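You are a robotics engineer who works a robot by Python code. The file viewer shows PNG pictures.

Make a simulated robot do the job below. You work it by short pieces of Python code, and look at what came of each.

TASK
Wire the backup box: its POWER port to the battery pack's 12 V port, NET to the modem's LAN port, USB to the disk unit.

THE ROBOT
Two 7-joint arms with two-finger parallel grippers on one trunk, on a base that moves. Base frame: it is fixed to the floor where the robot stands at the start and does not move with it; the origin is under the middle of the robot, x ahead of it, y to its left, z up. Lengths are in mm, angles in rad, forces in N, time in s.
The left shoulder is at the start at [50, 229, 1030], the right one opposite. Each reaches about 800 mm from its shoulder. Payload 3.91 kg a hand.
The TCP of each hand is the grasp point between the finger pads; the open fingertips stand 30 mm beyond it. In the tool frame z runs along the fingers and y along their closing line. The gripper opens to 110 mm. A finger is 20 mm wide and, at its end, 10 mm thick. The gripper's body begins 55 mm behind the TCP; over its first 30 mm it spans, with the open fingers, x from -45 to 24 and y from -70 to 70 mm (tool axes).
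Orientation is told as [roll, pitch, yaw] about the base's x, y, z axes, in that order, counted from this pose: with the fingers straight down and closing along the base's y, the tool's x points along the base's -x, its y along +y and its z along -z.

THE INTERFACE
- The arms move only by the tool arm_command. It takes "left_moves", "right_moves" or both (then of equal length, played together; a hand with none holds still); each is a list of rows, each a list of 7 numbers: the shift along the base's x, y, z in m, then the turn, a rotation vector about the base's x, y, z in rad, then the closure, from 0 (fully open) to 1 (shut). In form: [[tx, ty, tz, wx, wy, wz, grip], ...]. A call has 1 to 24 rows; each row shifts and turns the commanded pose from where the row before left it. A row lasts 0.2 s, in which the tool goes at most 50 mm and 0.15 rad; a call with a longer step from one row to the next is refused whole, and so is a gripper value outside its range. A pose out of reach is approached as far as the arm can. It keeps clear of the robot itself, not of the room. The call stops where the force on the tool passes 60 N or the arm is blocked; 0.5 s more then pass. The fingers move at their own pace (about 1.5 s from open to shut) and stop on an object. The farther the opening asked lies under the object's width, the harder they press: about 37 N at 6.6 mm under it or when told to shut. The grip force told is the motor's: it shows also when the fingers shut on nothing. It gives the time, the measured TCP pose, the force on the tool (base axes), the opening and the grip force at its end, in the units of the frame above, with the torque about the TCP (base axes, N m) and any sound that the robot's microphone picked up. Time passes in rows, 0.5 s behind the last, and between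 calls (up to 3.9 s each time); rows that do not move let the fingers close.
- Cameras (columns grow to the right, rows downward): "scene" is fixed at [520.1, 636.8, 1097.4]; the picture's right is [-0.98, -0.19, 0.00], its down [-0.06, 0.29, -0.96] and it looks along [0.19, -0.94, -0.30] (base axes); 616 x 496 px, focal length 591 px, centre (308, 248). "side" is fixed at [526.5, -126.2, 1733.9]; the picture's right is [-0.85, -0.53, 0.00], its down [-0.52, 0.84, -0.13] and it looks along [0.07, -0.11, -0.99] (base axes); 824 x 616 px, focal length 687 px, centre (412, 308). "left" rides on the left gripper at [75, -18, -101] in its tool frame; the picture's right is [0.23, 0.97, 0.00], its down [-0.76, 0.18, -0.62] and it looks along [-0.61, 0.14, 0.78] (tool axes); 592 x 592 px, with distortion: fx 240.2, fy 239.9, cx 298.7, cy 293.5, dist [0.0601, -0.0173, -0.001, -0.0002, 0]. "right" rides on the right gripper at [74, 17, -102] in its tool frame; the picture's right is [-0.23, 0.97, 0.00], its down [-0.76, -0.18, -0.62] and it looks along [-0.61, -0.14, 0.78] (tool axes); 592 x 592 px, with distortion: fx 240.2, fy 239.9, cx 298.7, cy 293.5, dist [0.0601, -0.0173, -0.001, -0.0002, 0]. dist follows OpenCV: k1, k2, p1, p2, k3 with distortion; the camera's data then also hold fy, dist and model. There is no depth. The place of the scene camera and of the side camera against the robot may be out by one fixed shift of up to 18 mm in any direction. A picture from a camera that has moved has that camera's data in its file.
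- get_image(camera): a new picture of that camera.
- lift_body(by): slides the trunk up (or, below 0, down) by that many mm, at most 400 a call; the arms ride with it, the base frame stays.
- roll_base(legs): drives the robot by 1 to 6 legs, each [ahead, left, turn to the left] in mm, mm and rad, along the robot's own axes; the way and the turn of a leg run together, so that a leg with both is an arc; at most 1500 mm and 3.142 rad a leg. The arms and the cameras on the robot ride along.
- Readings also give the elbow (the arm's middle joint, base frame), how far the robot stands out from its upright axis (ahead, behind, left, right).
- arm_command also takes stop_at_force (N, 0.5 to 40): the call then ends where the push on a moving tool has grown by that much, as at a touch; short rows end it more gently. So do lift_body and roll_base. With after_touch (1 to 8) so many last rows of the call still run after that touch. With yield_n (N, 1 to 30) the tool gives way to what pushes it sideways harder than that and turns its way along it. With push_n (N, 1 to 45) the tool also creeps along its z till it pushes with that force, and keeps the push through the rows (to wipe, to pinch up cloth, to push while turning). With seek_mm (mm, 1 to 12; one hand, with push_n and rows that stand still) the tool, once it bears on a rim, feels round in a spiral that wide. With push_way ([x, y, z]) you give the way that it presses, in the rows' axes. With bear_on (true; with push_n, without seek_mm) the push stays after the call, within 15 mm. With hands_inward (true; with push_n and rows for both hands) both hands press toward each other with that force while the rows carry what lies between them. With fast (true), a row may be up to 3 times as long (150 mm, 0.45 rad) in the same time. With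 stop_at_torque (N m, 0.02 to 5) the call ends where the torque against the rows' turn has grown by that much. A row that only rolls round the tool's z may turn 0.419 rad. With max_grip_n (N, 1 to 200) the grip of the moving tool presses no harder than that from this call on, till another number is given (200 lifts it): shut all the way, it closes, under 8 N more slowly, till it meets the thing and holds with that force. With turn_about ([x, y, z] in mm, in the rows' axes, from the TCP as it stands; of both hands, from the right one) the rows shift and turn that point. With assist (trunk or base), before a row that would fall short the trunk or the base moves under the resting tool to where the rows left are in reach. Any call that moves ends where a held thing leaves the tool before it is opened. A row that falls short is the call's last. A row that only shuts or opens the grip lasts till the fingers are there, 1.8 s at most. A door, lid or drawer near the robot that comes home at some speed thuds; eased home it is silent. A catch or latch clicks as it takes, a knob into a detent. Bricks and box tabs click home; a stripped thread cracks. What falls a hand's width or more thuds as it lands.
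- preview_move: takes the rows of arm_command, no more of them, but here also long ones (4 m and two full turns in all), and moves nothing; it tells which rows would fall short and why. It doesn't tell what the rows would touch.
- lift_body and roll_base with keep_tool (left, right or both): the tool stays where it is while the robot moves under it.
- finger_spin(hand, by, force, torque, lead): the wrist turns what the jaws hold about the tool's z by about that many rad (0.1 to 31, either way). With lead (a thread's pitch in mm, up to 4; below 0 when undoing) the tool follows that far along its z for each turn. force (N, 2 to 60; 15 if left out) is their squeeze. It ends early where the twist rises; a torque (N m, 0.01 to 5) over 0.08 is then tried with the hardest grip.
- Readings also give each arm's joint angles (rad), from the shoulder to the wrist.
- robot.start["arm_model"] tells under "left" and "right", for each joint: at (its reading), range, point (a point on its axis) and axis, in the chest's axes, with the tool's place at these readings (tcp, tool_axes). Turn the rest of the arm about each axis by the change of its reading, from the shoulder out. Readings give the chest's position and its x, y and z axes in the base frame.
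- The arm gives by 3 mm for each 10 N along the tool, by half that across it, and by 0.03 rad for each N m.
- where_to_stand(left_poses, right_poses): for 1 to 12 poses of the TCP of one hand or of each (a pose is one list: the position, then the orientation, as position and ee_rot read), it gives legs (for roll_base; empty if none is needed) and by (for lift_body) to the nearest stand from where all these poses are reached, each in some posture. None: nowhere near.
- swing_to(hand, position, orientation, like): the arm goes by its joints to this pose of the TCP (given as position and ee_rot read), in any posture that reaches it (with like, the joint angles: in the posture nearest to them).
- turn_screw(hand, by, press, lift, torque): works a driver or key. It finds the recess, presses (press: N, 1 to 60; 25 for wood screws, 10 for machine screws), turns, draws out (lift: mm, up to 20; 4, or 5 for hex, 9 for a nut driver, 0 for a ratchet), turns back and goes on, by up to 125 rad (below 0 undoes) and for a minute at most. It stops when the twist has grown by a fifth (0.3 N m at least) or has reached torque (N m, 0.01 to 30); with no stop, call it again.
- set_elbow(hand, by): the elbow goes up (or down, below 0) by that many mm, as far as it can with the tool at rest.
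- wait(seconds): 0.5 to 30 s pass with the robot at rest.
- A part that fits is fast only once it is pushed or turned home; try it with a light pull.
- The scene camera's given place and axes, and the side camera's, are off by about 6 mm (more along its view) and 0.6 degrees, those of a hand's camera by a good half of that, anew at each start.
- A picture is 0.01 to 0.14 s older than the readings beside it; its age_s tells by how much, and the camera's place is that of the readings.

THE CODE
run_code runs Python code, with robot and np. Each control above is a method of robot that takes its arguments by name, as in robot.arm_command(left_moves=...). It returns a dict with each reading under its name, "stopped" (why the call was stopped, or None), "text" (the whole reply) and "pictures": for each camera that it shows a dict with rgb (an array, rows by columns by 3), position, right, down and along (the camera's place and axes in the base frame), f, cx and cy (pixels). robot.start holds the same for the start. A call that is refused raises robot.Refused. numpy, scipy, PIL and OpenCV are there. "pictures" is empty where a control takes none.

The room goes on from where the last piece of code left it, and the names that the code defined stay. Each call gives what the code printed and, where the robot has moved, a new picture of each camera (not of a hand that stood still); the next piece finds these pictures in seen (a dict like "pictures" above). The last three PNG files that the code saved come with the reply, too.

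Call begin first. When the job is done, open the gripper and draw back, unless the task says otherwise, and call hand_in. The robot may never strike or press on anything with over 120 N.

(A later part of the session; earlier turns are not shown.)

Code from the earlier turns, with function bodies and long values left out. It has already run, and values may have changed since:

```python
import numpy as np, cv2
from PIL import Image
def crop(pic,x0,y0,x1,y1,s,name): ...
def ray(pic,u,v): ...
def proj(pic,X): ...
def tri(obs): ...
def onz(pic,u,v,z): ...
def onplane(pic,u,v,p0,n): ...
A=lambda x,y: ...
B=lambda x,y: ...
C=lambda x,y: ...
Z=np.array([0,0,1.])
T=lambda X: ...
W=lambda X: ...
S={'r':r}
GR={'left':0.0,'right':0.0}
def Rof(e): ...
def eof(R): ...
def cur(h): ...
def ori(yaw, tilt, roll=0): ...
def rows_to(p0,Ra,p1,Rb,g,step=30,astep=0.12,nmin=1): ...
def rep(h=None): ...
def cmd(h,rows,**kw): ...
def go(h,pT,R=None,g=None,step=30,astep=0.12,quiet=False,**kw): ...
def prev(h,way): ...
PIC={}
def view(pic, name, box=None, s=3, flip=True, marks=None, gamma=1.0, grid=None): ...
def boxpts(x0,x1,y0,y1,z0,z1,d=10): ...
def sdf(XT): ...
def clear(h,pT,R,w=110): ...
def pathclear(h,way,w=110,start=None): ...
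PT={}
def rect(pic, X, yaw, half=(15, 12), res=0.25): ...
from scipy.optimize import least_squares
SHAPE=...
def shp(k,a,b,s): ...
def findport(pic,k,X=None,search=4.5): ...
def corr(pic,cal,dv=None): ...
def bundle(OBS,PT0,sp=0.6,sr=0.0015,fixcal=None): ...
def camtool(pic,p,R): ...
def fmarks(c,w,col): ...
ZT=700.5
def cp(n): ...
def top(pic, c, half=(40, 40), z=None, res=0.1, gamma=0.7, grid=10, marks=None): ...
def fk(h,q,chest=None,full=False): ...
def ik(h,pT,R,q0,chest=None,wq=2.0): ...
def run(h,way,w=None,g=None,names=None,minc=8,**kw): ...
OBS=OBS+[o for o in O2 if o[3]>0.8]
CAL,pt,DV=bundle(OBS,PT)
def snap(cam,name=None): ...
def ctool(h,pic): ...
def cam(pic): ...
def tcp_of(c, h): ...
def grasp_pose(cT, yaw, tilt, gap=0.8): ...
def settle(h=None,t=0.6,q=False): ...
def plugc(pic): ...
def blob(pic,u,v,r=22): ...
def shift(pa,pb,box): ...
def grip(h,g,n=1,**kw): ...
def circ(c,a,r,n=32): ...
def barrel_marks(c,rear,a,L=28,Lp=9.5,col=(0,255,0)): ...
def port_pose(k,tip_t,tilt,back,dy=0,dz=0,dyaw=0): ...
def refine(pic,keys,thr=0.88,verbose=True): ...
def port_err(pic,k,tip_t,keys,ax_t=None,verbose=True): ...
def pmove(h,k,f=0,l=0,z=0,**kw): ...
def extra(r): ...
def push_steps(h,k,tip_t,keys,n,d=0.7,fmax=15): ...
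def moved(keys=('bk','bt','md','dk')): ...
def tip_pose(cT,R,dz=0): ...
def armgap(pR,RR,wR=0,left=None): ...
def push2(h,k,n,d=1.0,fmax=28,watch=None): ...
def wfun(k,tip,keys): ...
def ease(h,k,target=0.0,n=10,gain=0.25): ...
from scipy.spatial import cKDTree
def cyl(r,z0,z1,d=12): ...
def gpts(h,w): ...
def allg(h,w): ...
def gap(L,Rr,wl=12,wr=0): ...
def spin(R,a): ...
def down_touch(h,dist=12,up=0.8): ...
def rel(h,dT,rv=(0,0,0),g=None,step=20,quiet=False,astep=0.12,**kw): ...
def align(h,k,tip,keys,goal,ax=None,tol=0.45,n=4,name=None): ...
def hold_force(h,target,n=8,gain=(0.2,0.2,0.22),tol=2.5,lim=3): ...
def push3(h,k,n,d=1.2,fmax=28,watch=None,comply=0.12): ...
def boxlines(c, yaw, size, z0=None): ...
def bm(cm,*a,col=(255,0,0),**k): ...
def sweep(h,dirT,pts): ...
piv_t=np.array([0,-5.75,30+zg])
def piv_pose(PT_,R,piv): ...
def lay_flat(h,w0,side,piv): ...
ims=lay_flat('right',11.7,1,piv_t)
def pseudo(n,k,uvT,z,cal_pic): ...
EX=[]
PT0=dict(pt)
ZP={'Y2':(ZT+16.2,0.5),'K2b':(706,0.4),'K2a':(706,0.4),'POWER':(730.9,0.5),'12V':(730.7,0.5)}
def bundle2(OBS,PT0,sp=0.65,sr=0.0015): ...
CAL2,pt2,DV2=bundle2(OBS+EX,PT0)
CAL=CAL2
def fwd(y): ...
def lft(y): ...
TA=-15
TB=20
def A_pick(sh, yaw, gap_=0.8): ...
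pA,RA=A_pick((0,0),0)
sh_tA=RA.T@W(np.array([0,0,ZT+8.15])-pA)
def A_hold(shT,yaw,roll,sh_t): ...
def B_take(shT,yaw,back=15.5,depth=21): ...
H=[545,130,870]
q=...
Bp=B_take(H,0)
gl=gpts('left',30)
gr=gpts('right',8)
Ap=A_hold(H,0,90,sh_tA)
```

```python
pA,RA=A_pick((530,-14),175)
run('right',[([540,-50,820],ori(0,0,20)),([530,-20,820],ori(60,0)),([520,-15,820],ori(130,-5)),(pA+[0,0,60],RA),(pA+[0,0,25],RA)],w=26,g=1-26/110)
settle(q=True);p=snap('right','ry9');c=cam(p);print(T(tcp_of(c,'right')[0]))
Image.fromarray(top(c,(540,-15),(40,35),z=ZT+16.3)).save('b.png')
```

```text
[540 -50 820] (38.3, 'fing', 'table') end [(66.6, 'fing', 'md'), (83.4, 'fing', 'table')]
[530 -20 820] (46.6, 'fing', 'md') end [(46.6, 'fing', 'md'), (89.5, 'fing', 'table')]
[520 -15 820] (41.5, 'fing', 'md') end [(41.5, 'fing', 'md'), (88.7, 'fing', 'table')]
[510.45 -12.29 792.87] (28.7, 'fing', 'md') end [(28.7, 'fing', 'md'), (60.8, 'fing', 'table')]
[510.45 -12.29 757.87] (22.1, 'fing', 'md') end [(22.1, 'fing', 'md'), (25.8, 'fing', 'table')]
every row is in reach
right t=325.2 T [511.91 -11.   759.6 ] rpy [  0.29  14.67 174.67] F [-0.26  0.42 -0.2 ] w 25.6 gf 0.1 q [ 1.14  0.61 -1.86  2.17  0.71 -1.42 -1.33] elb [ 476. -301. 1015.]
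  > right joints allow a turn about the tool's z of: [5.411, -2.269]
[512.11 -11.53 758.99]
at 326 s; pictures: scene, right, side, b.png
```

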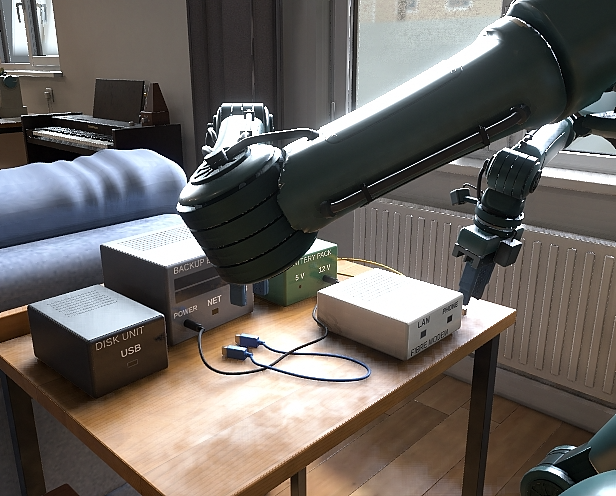

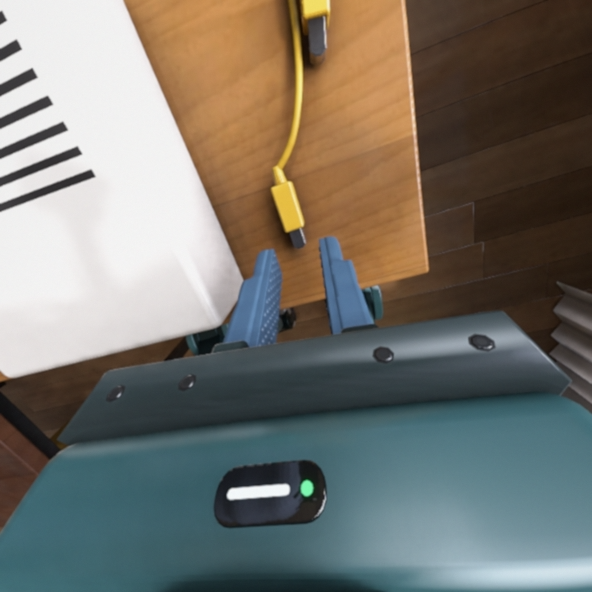

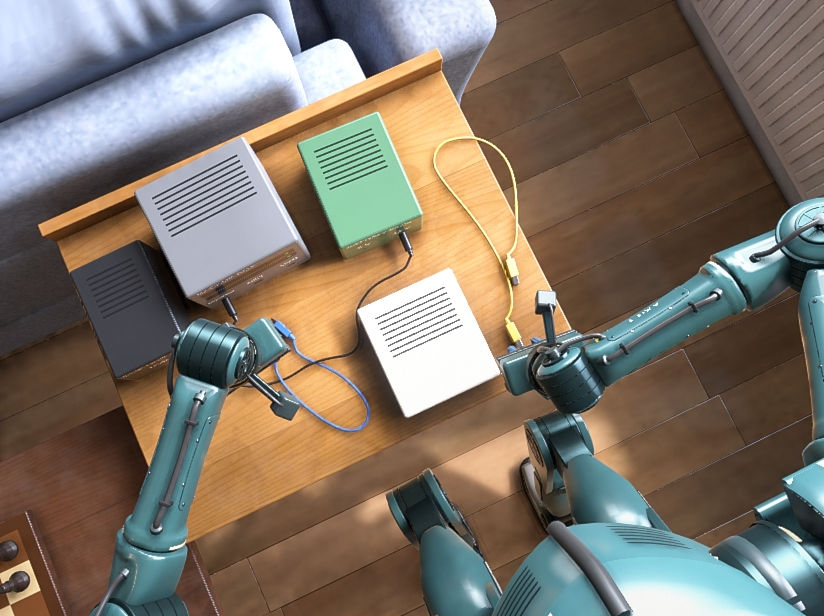

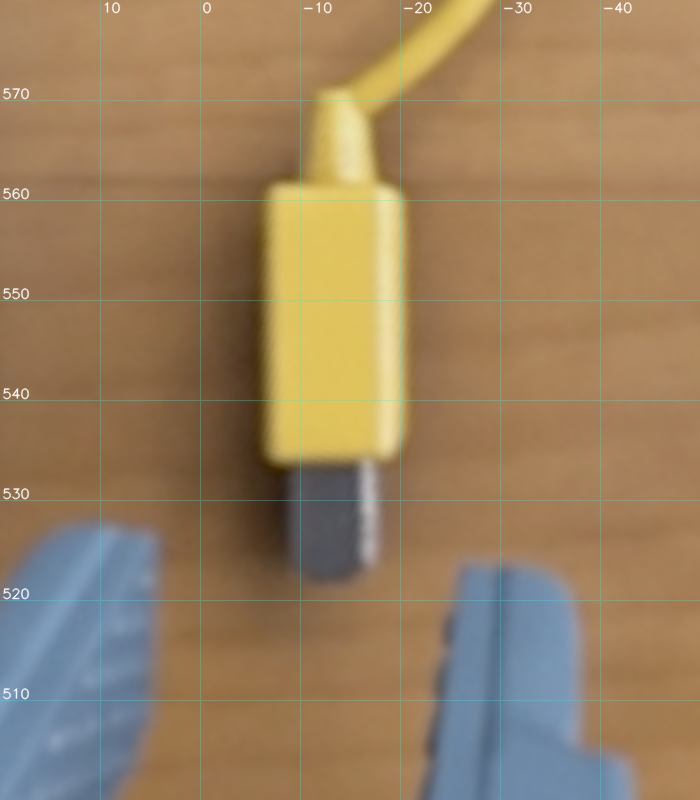

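```python
pA,RA=A_pick((533.8,-12.6),180)
go('right',pA+[0,0,16],RA,step=5,quiet=True);settle(q=True)
go('right',pA+[0,0,5],RA,step=4,quiet=True);down_touch('right',dist=12,up=1.0);settle('right')
p=snap('right','ry10');c=cam(p);print('target',pA,'is',T(tcp_of(c,'right')[0]))
Image.fromarray(top(c,(535,-13),(30,30),z=ZT+16.3)).save('b.png')
view(p,'a.png',(250,170,350,290),7,gamma=0.7);
```

```text
touch z 732.6 True
right t=331.1 T [514.83 -12.83 732.6 ] rpy [  0.    15.01 179.88] F [-0.01  0.58  0.4 ] w 25.6 gf 0.1 q [ 1.11  0.62 -1.91  2.11  0.64 -1.32 -1.42] elb [ 474. -298. 1011.]
target [514.18 -12.6  732.87] is [514.78 -13.02 731.45]
at 331 s; pictures: scene, right, side, b.png, a.png
```

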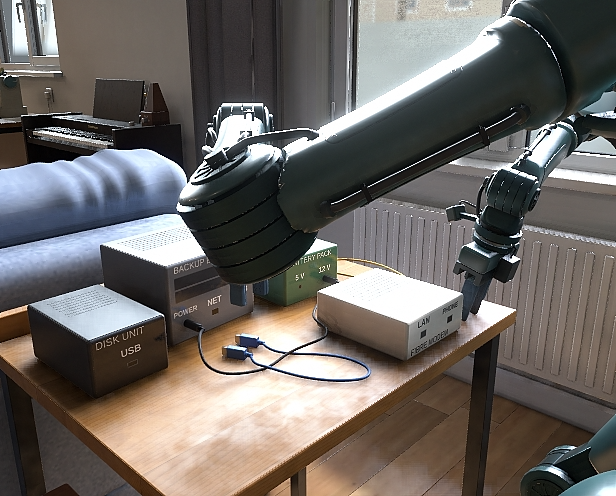

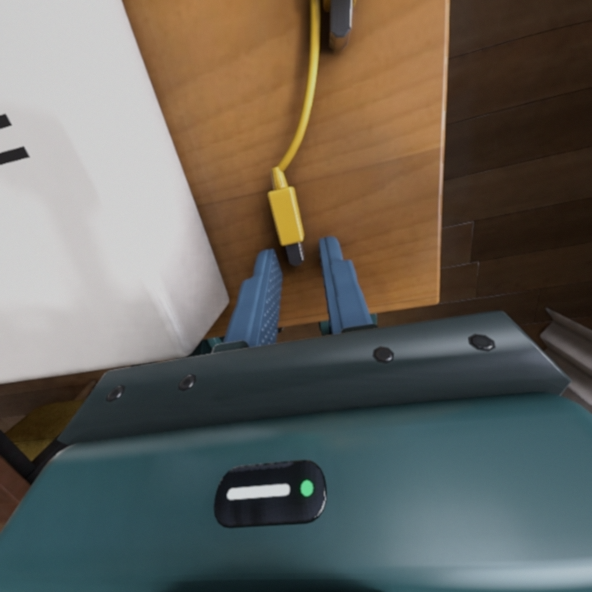

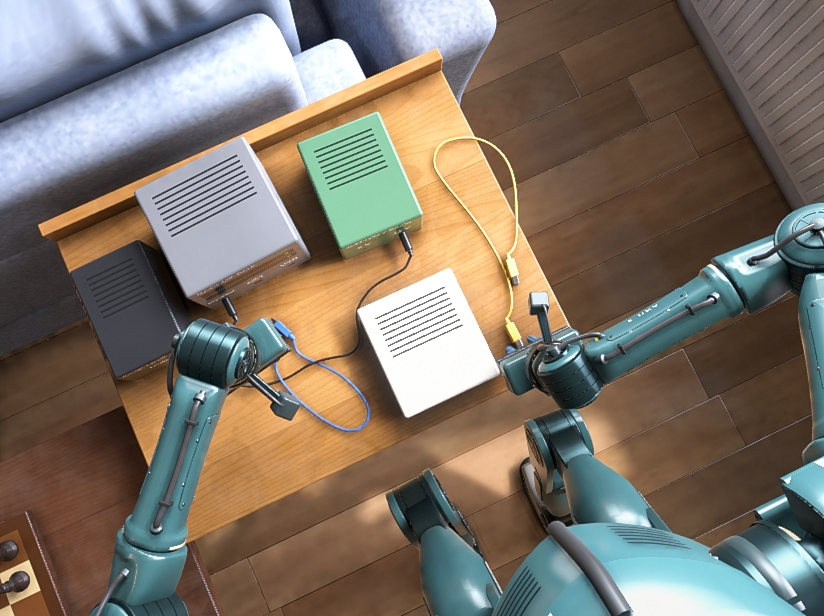

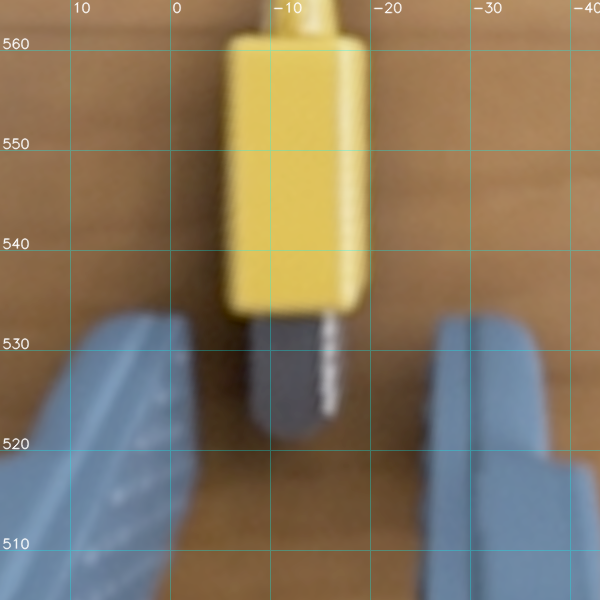

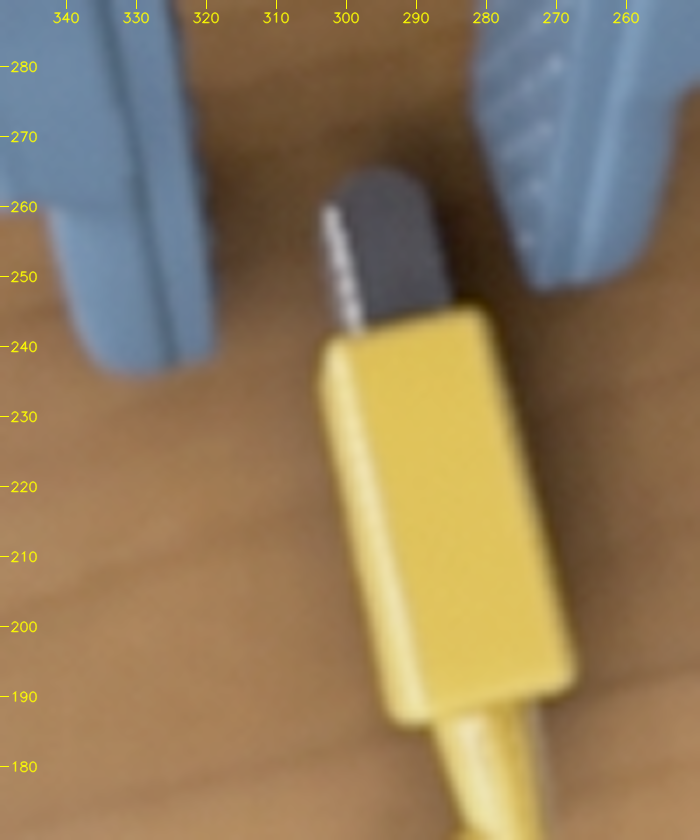

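```python
grip('right',1-12.5/110);grip('right',1.0,max_grip_n=35);settle(q=True);p=snap('right','ry11');c=cam(p)
pt_,Rg=tcp_of(c,'right')
sh_tA=Rg.T@(W([533.8,-12.6,ZT+8.15])-pt_);sh_tA[1]=0;print(sh_tA)
rel('right',[0,0,50],step=10,quiet=True)
run('right',[A_hold([500,0,820],150,0,sh_tA),A_hold([490,30,850],90,0,sh_tA),A_hold([515,80,865],30,0,sh_tA),A_hold([540,110,870],0,0,sh_tA)],step=12,astep=0.1)
snap('right','ry12')
Image.fromarray(np.hstack([view(PIC[n],None,(250,160,350,290),6,gamma=0.7) for n in ('ry11','ry12')])).save('a.png')
```

```text
right t=331.7 T [514.03 -12.5  731.2 ] rpy [  0.    15.01 179.88] F [-0.01 -0.36  0.2 ] w 12.7 gf 0.0 q [ 1.11  0.62 -1.91  2.12  0.64 -1.32 -1.42] elb [ 473. -299. 1012.]
  > right joints allow a turn about the tool's z of: [5.411, -2.094]
right t=332.3 T [513.98 -12.42 731.2 ] rpy [  0.    15.01 179.88] F [0.64 0.87 0.3 ] w 6.8 gf 36.8 q [ 1.11  0.62 -1.91  2.12  0.64 -1.32 -1.42] elb [ 473. -299. 1012.]
  > right joints allow a turn about the tool's z of: [5.411, -2.094]
[13.25  0.   26.22]
[483.04   9.79 841.89] (31.5, 'fing', 'md') end [(50.5, 'fing', 'md'), (99.0, 'body', 'table')]
[490.    49.59 871.89] (50.5, 'fing', 'md') end [(75.3, 'fing', 'md'), (99.0, 'body', 'table')]
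[531.96  89.79 886.89] (75.3, 'fing', 'md') end [(90.3, 'fing', 'md'), (99.0, 'cam', 'table')]
[559.59 110.   891.89] (90.3, 'fing', 'md') end [(95.3, 'fing', 'md'), (159.8, 'fing', 'table')]
every row is in reach
right t=342.8 T [561.62 111.57 891.5 ] rpy [-0.06 14.95 -0.26] F [ 1.66 -0.96  0.5 ] w 6.8 gf 36.8 q [ 1.41  0.21 -1.55  1.63  1.67 -1.61  1.42] elb [ 542. -180. 1079.]
  > right joints allow a turn about the tool's z of: [1.571, -4.363]
at 343 s; pictures: scene, right, side, a.png
```

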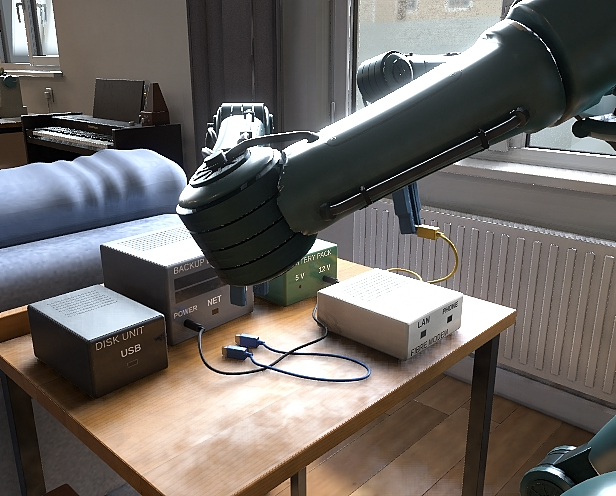

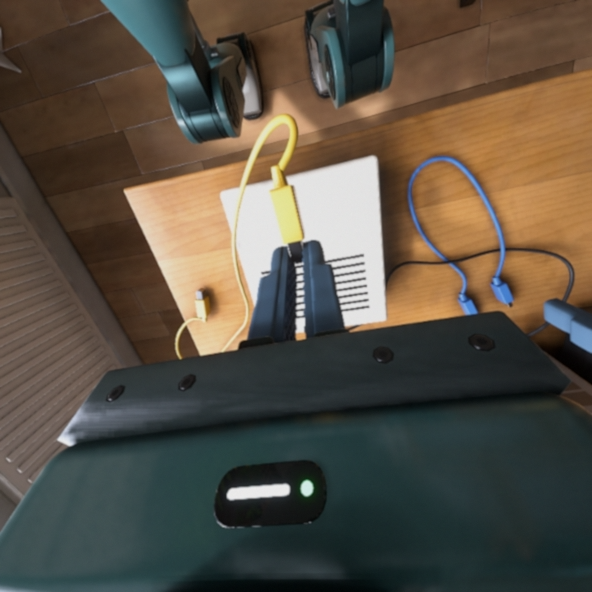

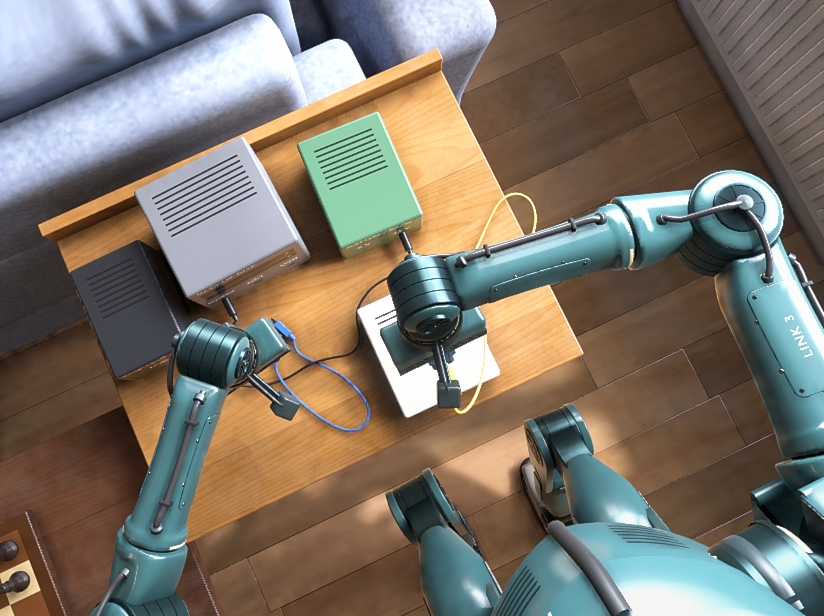

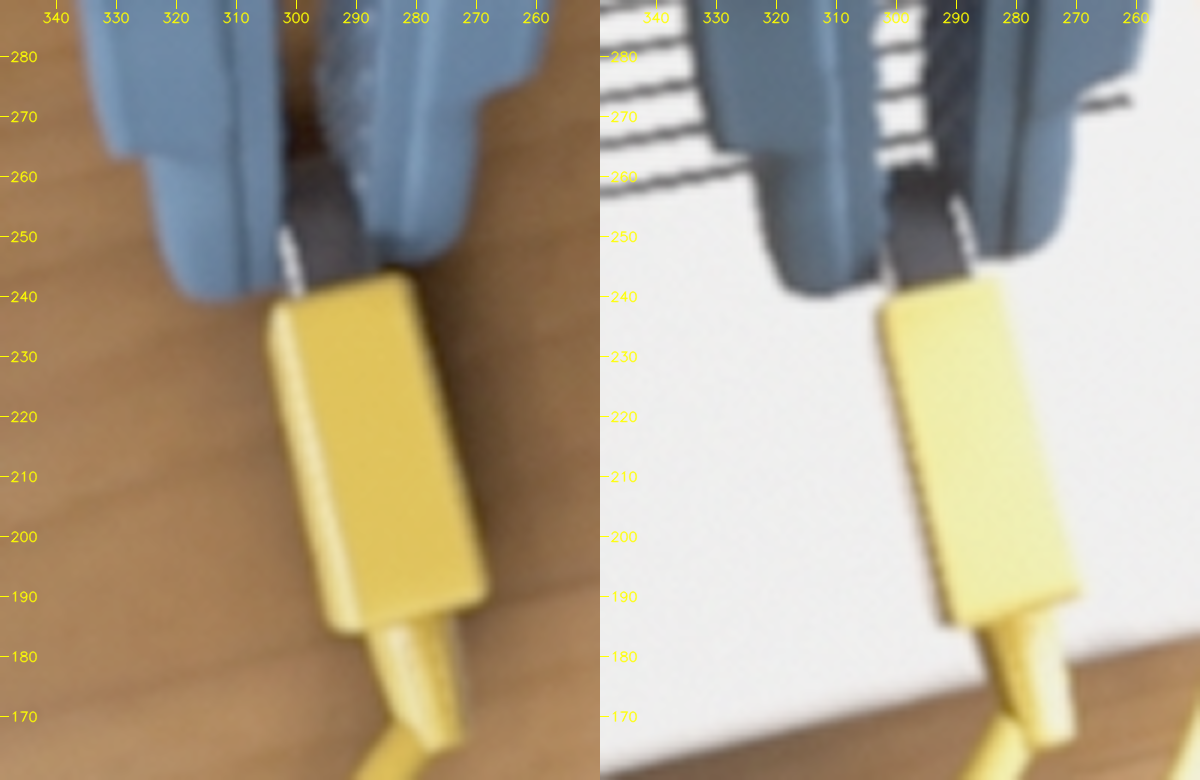

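```python
H=[545,130,870]
run('right',[A_hold(H,0,30,sh_tA),A_hold(H,0,60,sh_tA),A_hold(H,0,90,sh_tA)],step=12,astep=0.1);settle('right')
snap('right','ry13')
Bp=B_take(H,0)
way=[([560,260,930],ori(0,15)),(Bp[0]+[-15,40,70],Bp[1])]
Ac=(T(cur('right')[0]),cur('right')[1]);gs=[gap(w,Ac,30,8) for w in way];print(gs)
if min(gs)>20: run('left',way,g=1-32/110,names=[None,'h1'])
```

```text
[564.59 119.05 888.96] (89.9, 'fing', 'md') end [(89.9, 'fing', 'md'), (129.6, 'body', 'md')]
[564.59 111.04 880.95] (78.8, 'body', 'md') end [(78.8, 'body', 'md'), (88.6, 'fing', 'md')]
[564.59 108.11 870.  ] (35.0, 'body', 'md') end [(35.0, 'body', 'md'), (85.6, 'fing', 'md')]
every row is in reach
right t=347.7 T [563.42 108.68 869.  ] rpy [90.24 -0.4  14.75] F [ 0.51 -0.63  0.9 ] w 6.8 gf 37.2 q [ 0.51  0.51 -0.9   1.57  2.29 -1.08 -0.05] elb [ 387. -270.  894.]
  > right joints allow a turn about the tool's z of: [3.316, -3.142]
right t=348.3 T [563.35 108.99 869.2 ] rpy [90.01 -0.4  14.87] F [-0.12 -0.19  0.  ] w 6.8 gf 36.7 q [ 0.51  0.51 -0.91  1.57  2.29 -1.08 -0.04] elb [ 388. -272.  894.]
[95.9, 56.0]
[560 260 930] (87.9, 'fing', 'dk') end [(99.0, 'body', 'table'), (99.0, 'cam', 'table')]
[507.32 170.   959.73] (99.0, 'body', 'table') end [(99.0, 'body', 'table'), (99.0, 'cam', 'table')]
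every row is in reach
left t=351.1 T [509.89 167.56 960.1 ] rpy [  0.34 -20.17   0.09] F [ 0.05 -0.08 -0.7 ] w 32.0 gf 0.1 q [ 1.52  0.5  -1.49  2.4   1.24 -1.76  1.87] elb [ 529.  456. 1119.]
  > left joints allow a turn about the tool's z of: [4.887, -1.222]
at 351 s; pictures: scene, right, left, side
```

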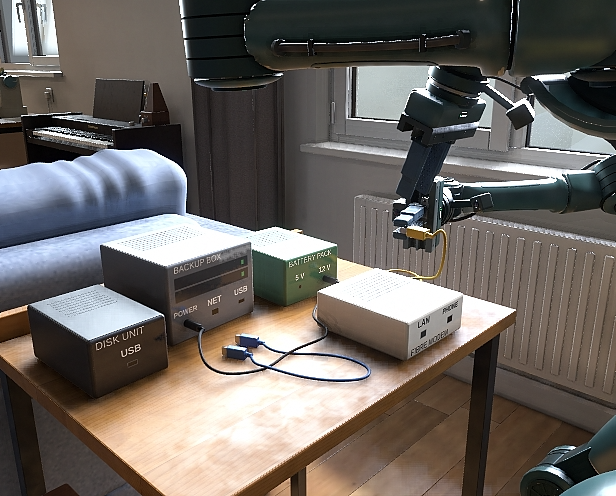

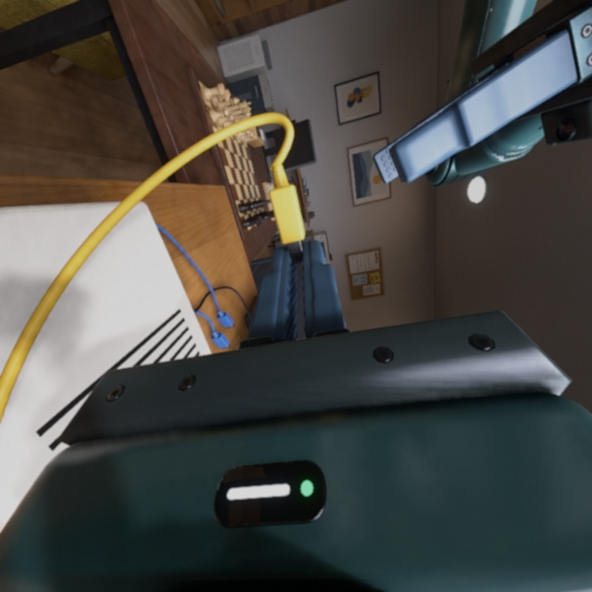

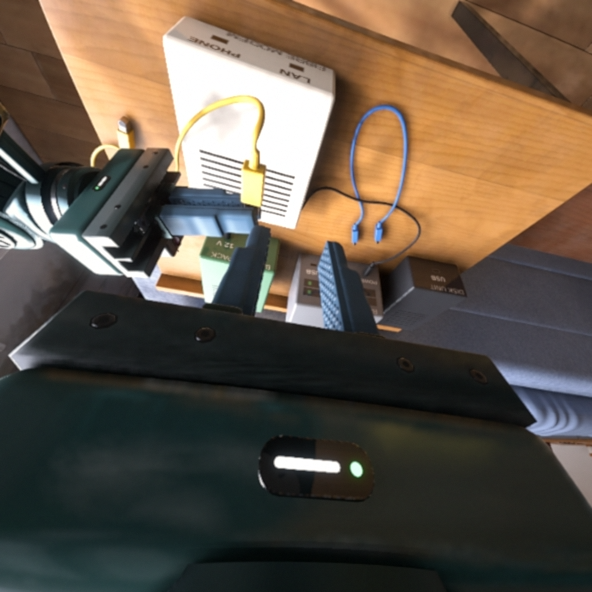

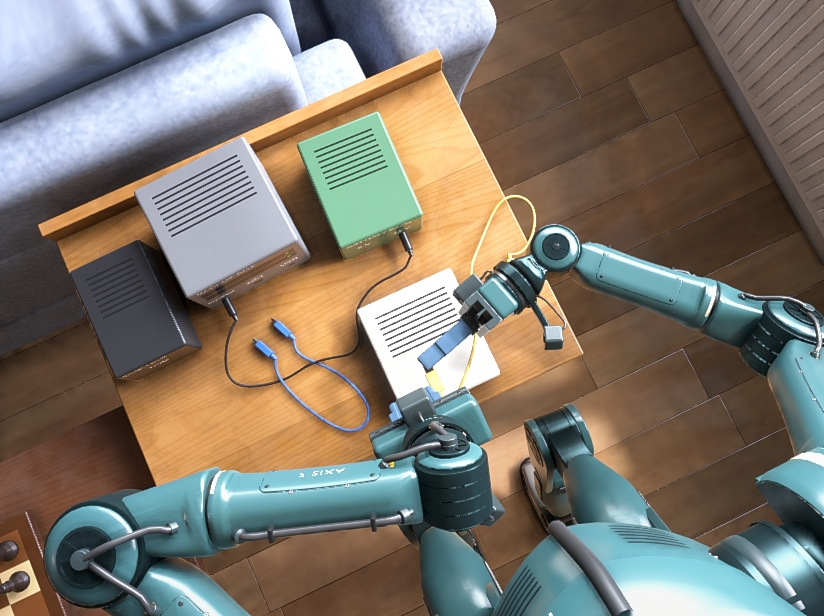

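```python
YM=dict(body=(-27.7,0,8.15,5.9),nose=(0,12.5,5.85,3.8))
def plug_lines(o,M,mod):
    # o: shoulder centre, M: columns (forward, wide, thin)
    out=[]
    for key,col in (('body',(255,0,0)),('nose',(0,255,255))):
        x0,x1,hy,hz=mod[key]
        for x in (x0,x1): out.append((np.array([[x,hy,hz],[x,-hy,hz],[x,-hy,-hz],[x,hy,-hz],[x,hy,hz]])@M.T+o,col))
        for a in (1,-1):
            for b in (1,-1): out.append((np.array([[x0,a*hy,b*hz],[x1,a*hy,b*hz]])@M.T+o,col))
    return out
def pm(c,o,M,mod): return [(proj(c,x),col) for x,col in plug_lines(o,M,mod)]
def fing_marks(c,p,R,w,col=(0,255,0)):
    m=[]
    for s in (-1,1):
        m.append((proj(c,np.array([[-10,s*w/2,0],[-10,s*w/2,30],[10,s*w/2,30],[10,s*w/2,0]])@R.T+p),col))
    return m
ta=np.radians(TA);fA=np.array([-np.cos(ta),0,np.sin(ta)])   # plug forward in A's tool frame
def MA(h):
    thin=np.array([0,1.,0]);return np.stack([fA,np.cross(thin,fA),thin],1)
def A_plug(h,pic,sh_t):
    p,R=tcp_of(cam(pic),h);return p+R@sh_t,R@MA(h)
pa=snap('right','ry14');o,M=A_plug('right',pa,sh_tA);print(T(o),T(M.T).round(3))
Bp=B_take(T(o),0)
run('left',[(Bp[0]+[-12,0,33],Bp[1])],step=8);settle(q=True)
pb=snap('left','h2');pa=snap('right','ry15');o,M=A_plug('right',pa,sh_tA)
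a=view(pb,None,(250,170,350,290),7,gamma=0.7,marks=pm(cam(pb),o,M,YM))
pB,RB=tcp_of(cam(pb),'left')
b=view(pa,None,(260,160,380,280),7,gamma=0.7,marks=pm(cam(pa),o,M,YM)+fing_marks(cam(pa),pB,RB,32))
Image.fromarray(np.hstack([a,b])).save('a.png')
```

```text
[544.19 130.92 868.25] [[ 1.   -0.01  0.01]
 [ 0.01  1.    0.  ]
 [-0.01 -0.    1.  ]]
[509.5  130.92 920.98] (99.0, 'body', 'table') end [(99.0, 'body', 'table'), (99.0, 'cam', 'table')]
every row is in reach
left t=352.9 T [507.17 131.9  922.3 ] rpy [ -0.06 -19.71   0.09] F [-0.2  -0.24  0.5 ] w 32.0 gf 0.0 q [ 1.44  0.37 -1.58  2.32  1.12 -1.74  1.92] elb [ 536.  418. 1096.]
  > left joints allow a turn about the tool's z of: [5.061, -1.222]
at 354 s; pictures: scene, left, side, a.png
```

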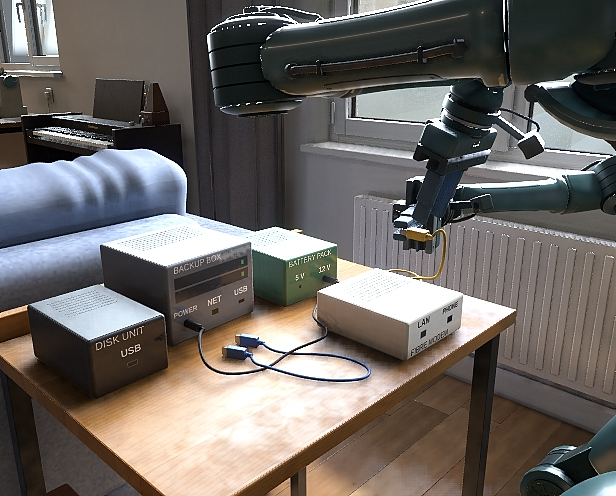

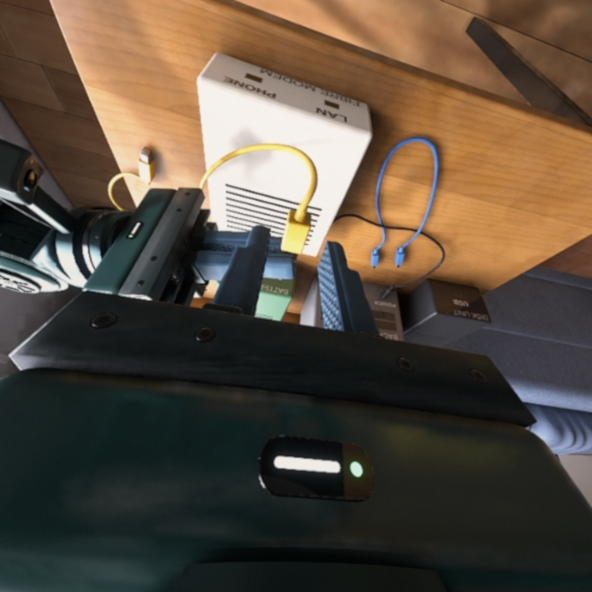

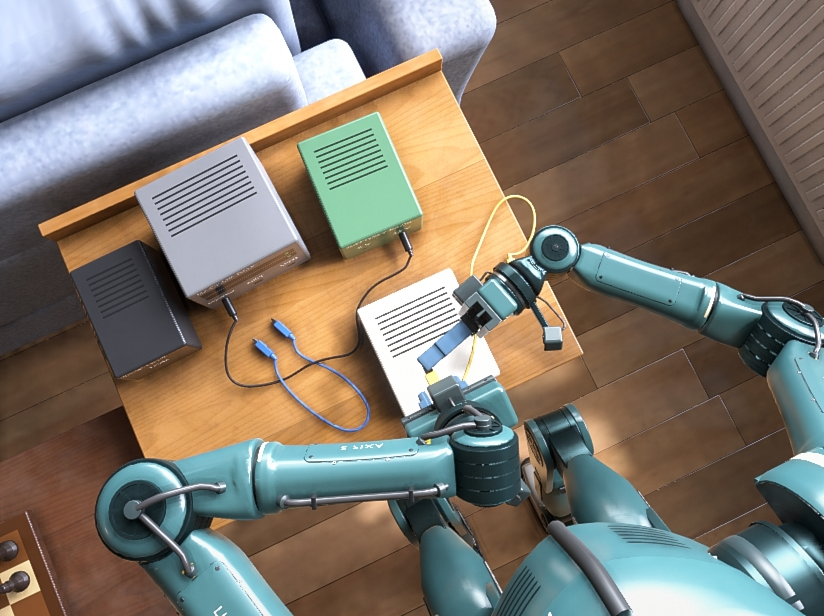

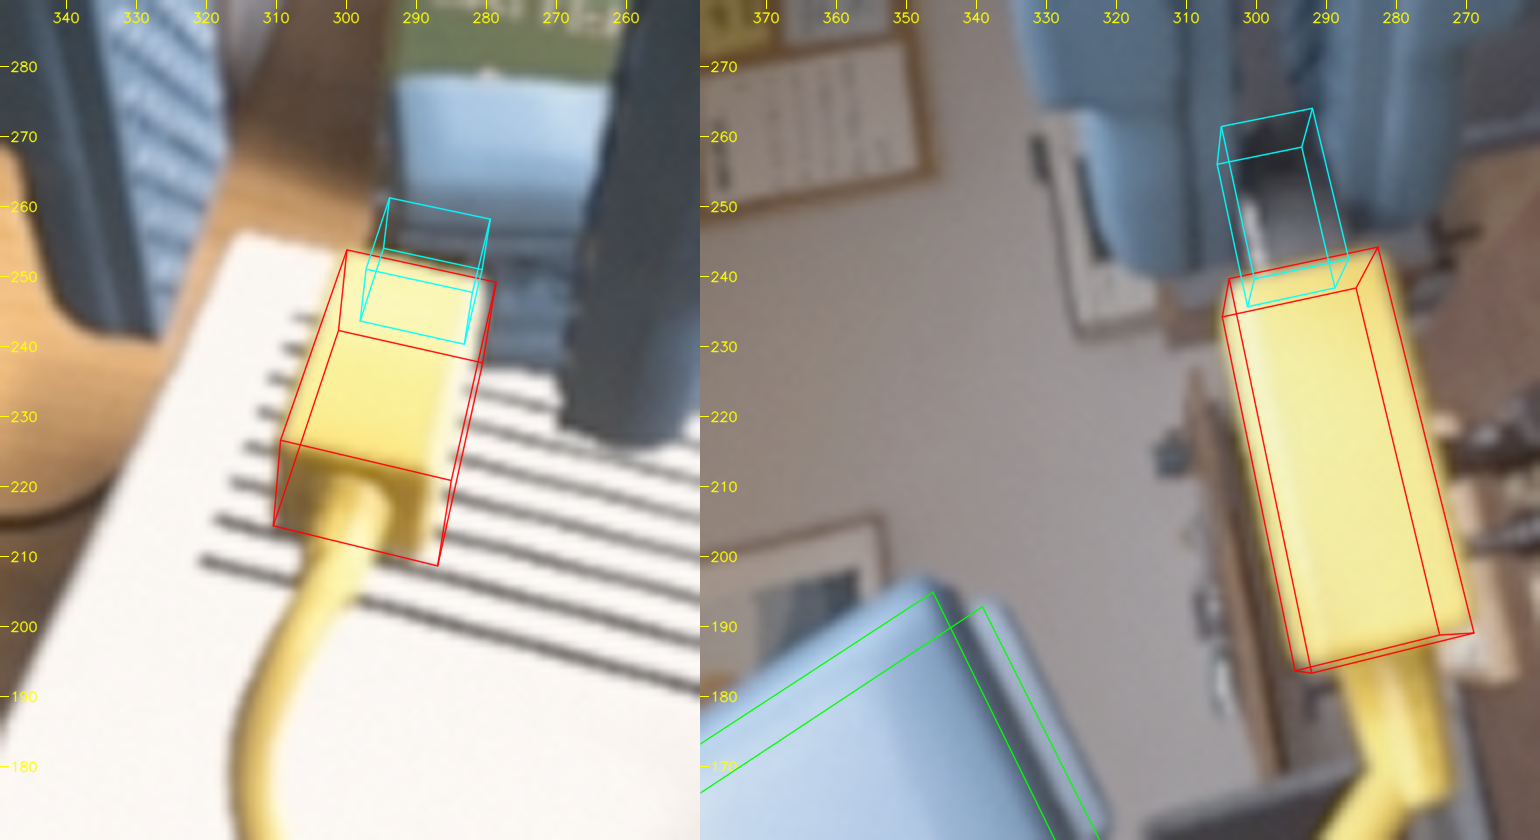

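```python
Bp=B_take(T(o)+[0,0.7,0],0)
go('left',Bp[0]+[-3,0,8],Bp[1],step=5,quiet=True,stop_at_force=4);settle(q=True)
go('left',Bp[0],Bp[1],step=3,stop_at_force=4);settle()
def check_take(hb,ha,sh_t,mod,nb,na,w):
    pb=snap(hb,nb);pa=snap(ha,na);o,M=A_plug(ha,pa,sh_t);pB,RB=tcp_of(cam(pb),hb)
    print('shoulder in B',RB.T@(o-pB),'fwd',(RB.T@M[:,0]).round(3),'wide',(RB.T@M[:,1]).round(3))
    a=view(pb,None,(250,190,350,310),7,gamma=0.7,marks=pm(cam(pb),o,M,mod))
    b=view(pa,None,(240,150,360,270),7,gamma=0.7,marks=pm(cam(pa),o,M,mod)+fing_marks(cam(pa),pB,RB,w))
    Image.fromarray(np.hstack([a,b])).save('a.png');return RB.T@(o-pB),RB.T@M
ob,Mb=check_take('left','right',sh_tA,YM,'h3','ry16',32)
print('planned',Bp[1].T@W(T(o)-Bp[0]))
```

```text
left t=356.8 T [521.23 131.85 886.4 ] rpy [ -0.57 -20.     0.32] F [-0.39 -0.13 -0.4 ] w 32.0 gf 0.0 q [ 1.38  0.39 -1.66  2.27  1.   -1.67  1.88] elb [ 532.  424. 1074.]
  > left joints allow a turn about the tool's z of: [5.411, -1.396]
left t=357.4 T [521.18 131.93 886.3 ] rpy [ -0.57 -20.     0.32] F [-0.27 -0.52  0.2 ] w 32.0 gf 0.0 q [ 1.38  0.39 -1.66  2.27  1.   -1.67  1.88] elb [ 532.  424. 1074.]
right t=357.4 T [563.4 108.9 869.2] rpy [90.13 -0.29 14.75] F [-0.82 -0.39 -0.4 ] w 6.8 gf 37.0 q [ 0.53  0.52 -0.93  1.57  2.31 -1.06 -0.05] elb [ 389. -274.  898.]
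shoulder in B [-15.31  -0.9   25.19] fwd [-0.94 -0.01  0.34] wide [-0.01  1.   -0.01]
planned [-14.57  -0.7   26.3 ]
at 357 s; pictures: scene, left, side, a.png
```

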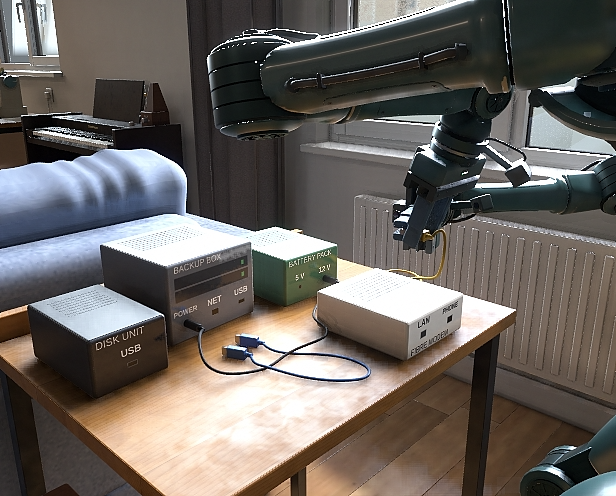

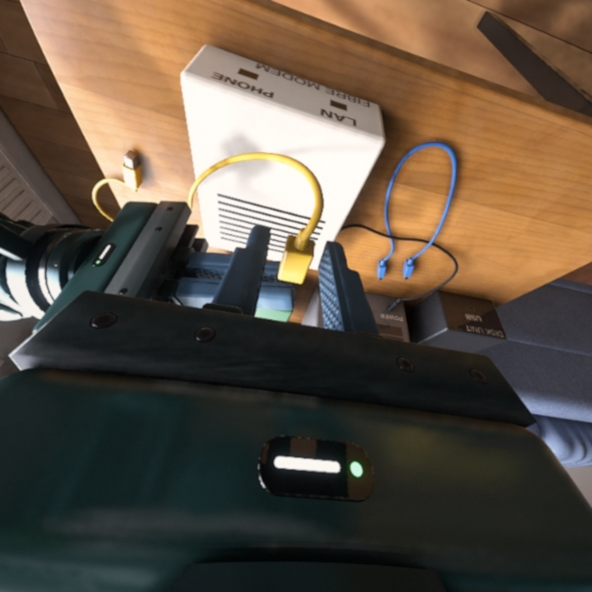

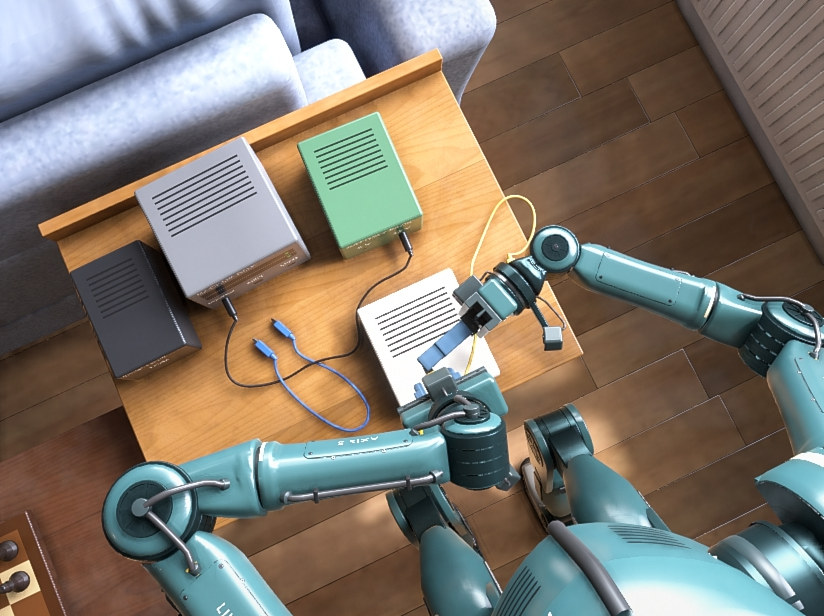

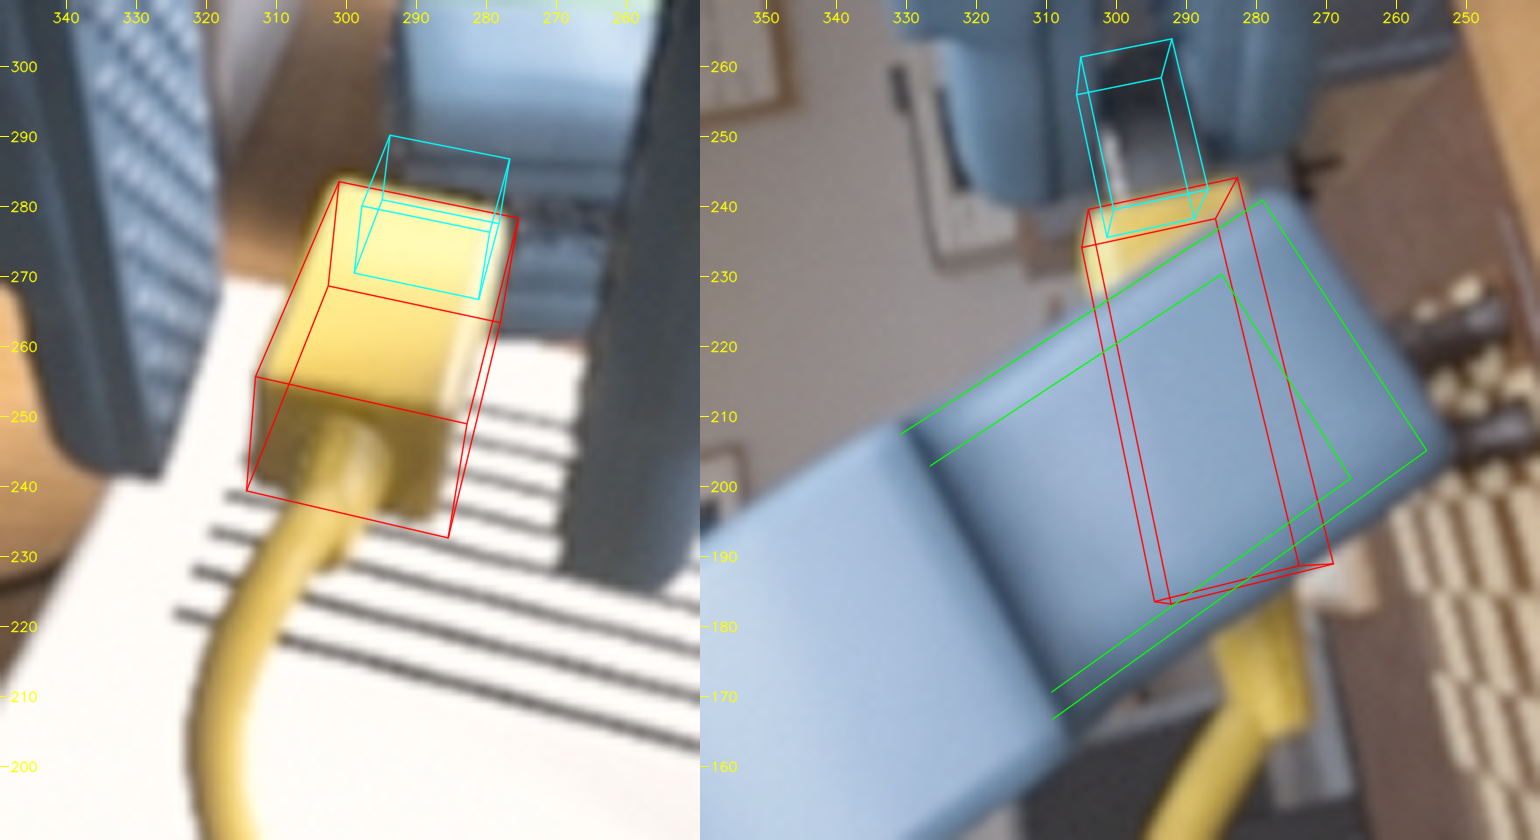

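```python
grip('left',1-21/110);grip('left',1.0,max_grip_n=35);settle()
ob,Mb=check_take('left','right',sh_tA,YM,'h4','ry17',16.3)
grip('right',1-22/110);settle('left')
snap('left','h5');snap('right','ry18')
rel('right',[12,-8,0],step=4,quiet=True);settle(q=True);snap('right','ry19')
rel('right',[30,-40,0],step=10);settle('left');snap('left','h6')
ctl=ctool('left',PIC['h6'])
Image.fromarray(np.hstack([view(PIC[n],None,(260,210,335,305),7,gamma=0.7,marks=pm(ctl,ob,Mb,YM)) for n in ('h4','h5','h6')])).save('b.png')
```

```text
left t=358.0 T [521.18 131.93 886.3 ] rpy [ -0.57 -20.     0.32] F [-0.18  0.48  0.9 ] w 20.9 gf 0.1 q [ 1.38  0.39 -1.66  2.27  1.   -1.67  1.88] elb [ 532.  424. 1074.]
  > left joints allow a turn about the tool's z of: [5.411, -1.396]
left t=358.6 T [521.25 132.21 886.3 ] rpy [ -0.46 -20.     0.32] F [0.38 1.65 0.3 ] w 15.1 gf 36.9 q [ 1.38  0.39 -1.66  2.27  1.   -1.67  1.88] elb [ 532.  424. 1074.]
  > left joints allow a turn about the tool's z of: [5.411, -1.396]
left t=359.2 T [521.25 132.21 886.3 ] rpy [ -0.46 -20.     0.32] F [ 0.08  1.94 -0.4 ] w 15.1 gf 36.9 q [ 1.38  0.39 -1.66  2.27  1.   -1.67  1.88] elb [ 532.  424. 1074.]
right t=359.2 T [563.47 108.6  869.2 ] rpy [90.07 -0.4  14.81] F [-0.28  0.06 -1.1 ] w 6.8 gf 37.2 q [ 0.53  0.52 -0.93  1.57  2.32 -1.06 -0.05] elb [ 389. -274.  898.]
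shoulder in B [-15.27  -1.54  25.18] fwd [-0.94 -0.01  0.34] wide [-0.01  1.   -0.01]
right t=359.8 T [563.47 108.6  869.3 ] rpy [90.01 -0.4  14.81] F [-0.64  0.07  0.4 ] w 21.7 gf 0.1 q [ 0.53  0.52 -0.93  1.57  2.31 -1.06 -0.05] elb [ 388. -276.  898.]
  > right joints allow a turn about the tool's z of: [3.316, -3.142]
left t=360.4 T [521.18 131.93 886.2 ] rpy [ -0.57 -20.     0.32] F [-0.55  1.07 -0.1 ] w 15.1 gf 36.6 q [ 1.38  0.39 -1.66  2.27  1.   -1.67  1.88] elb [ 532.  424. 1074.]
right t=363.6 T [605.97  60.39 870.  ] rpy [90.07 -0.4  14.81] F [ 0.18  0.47 -0.6 ] w 21.7 gf 0.0 q [ 0.58  0.54 -0.86  1.42  2.37 -1.23 -0.09] elb [ 399. -279.  908.]
  > right joints allow a turn about the tool's z of: [3.316, -3.142]
left t=364.2 T [521.18 131.93 886.2 ] rpy [ -0.57 -20.     0.32] F [ 0.54 -0.49  0.2 ] w 15.1 gf 36.8 q [ 1.38  0.39 -1.66  2.27  1.   -1.67  1.88] elb [ 532.  424. 1074.]
at 364 s; pictures: scene, right, left, side, a.png, b.png
```

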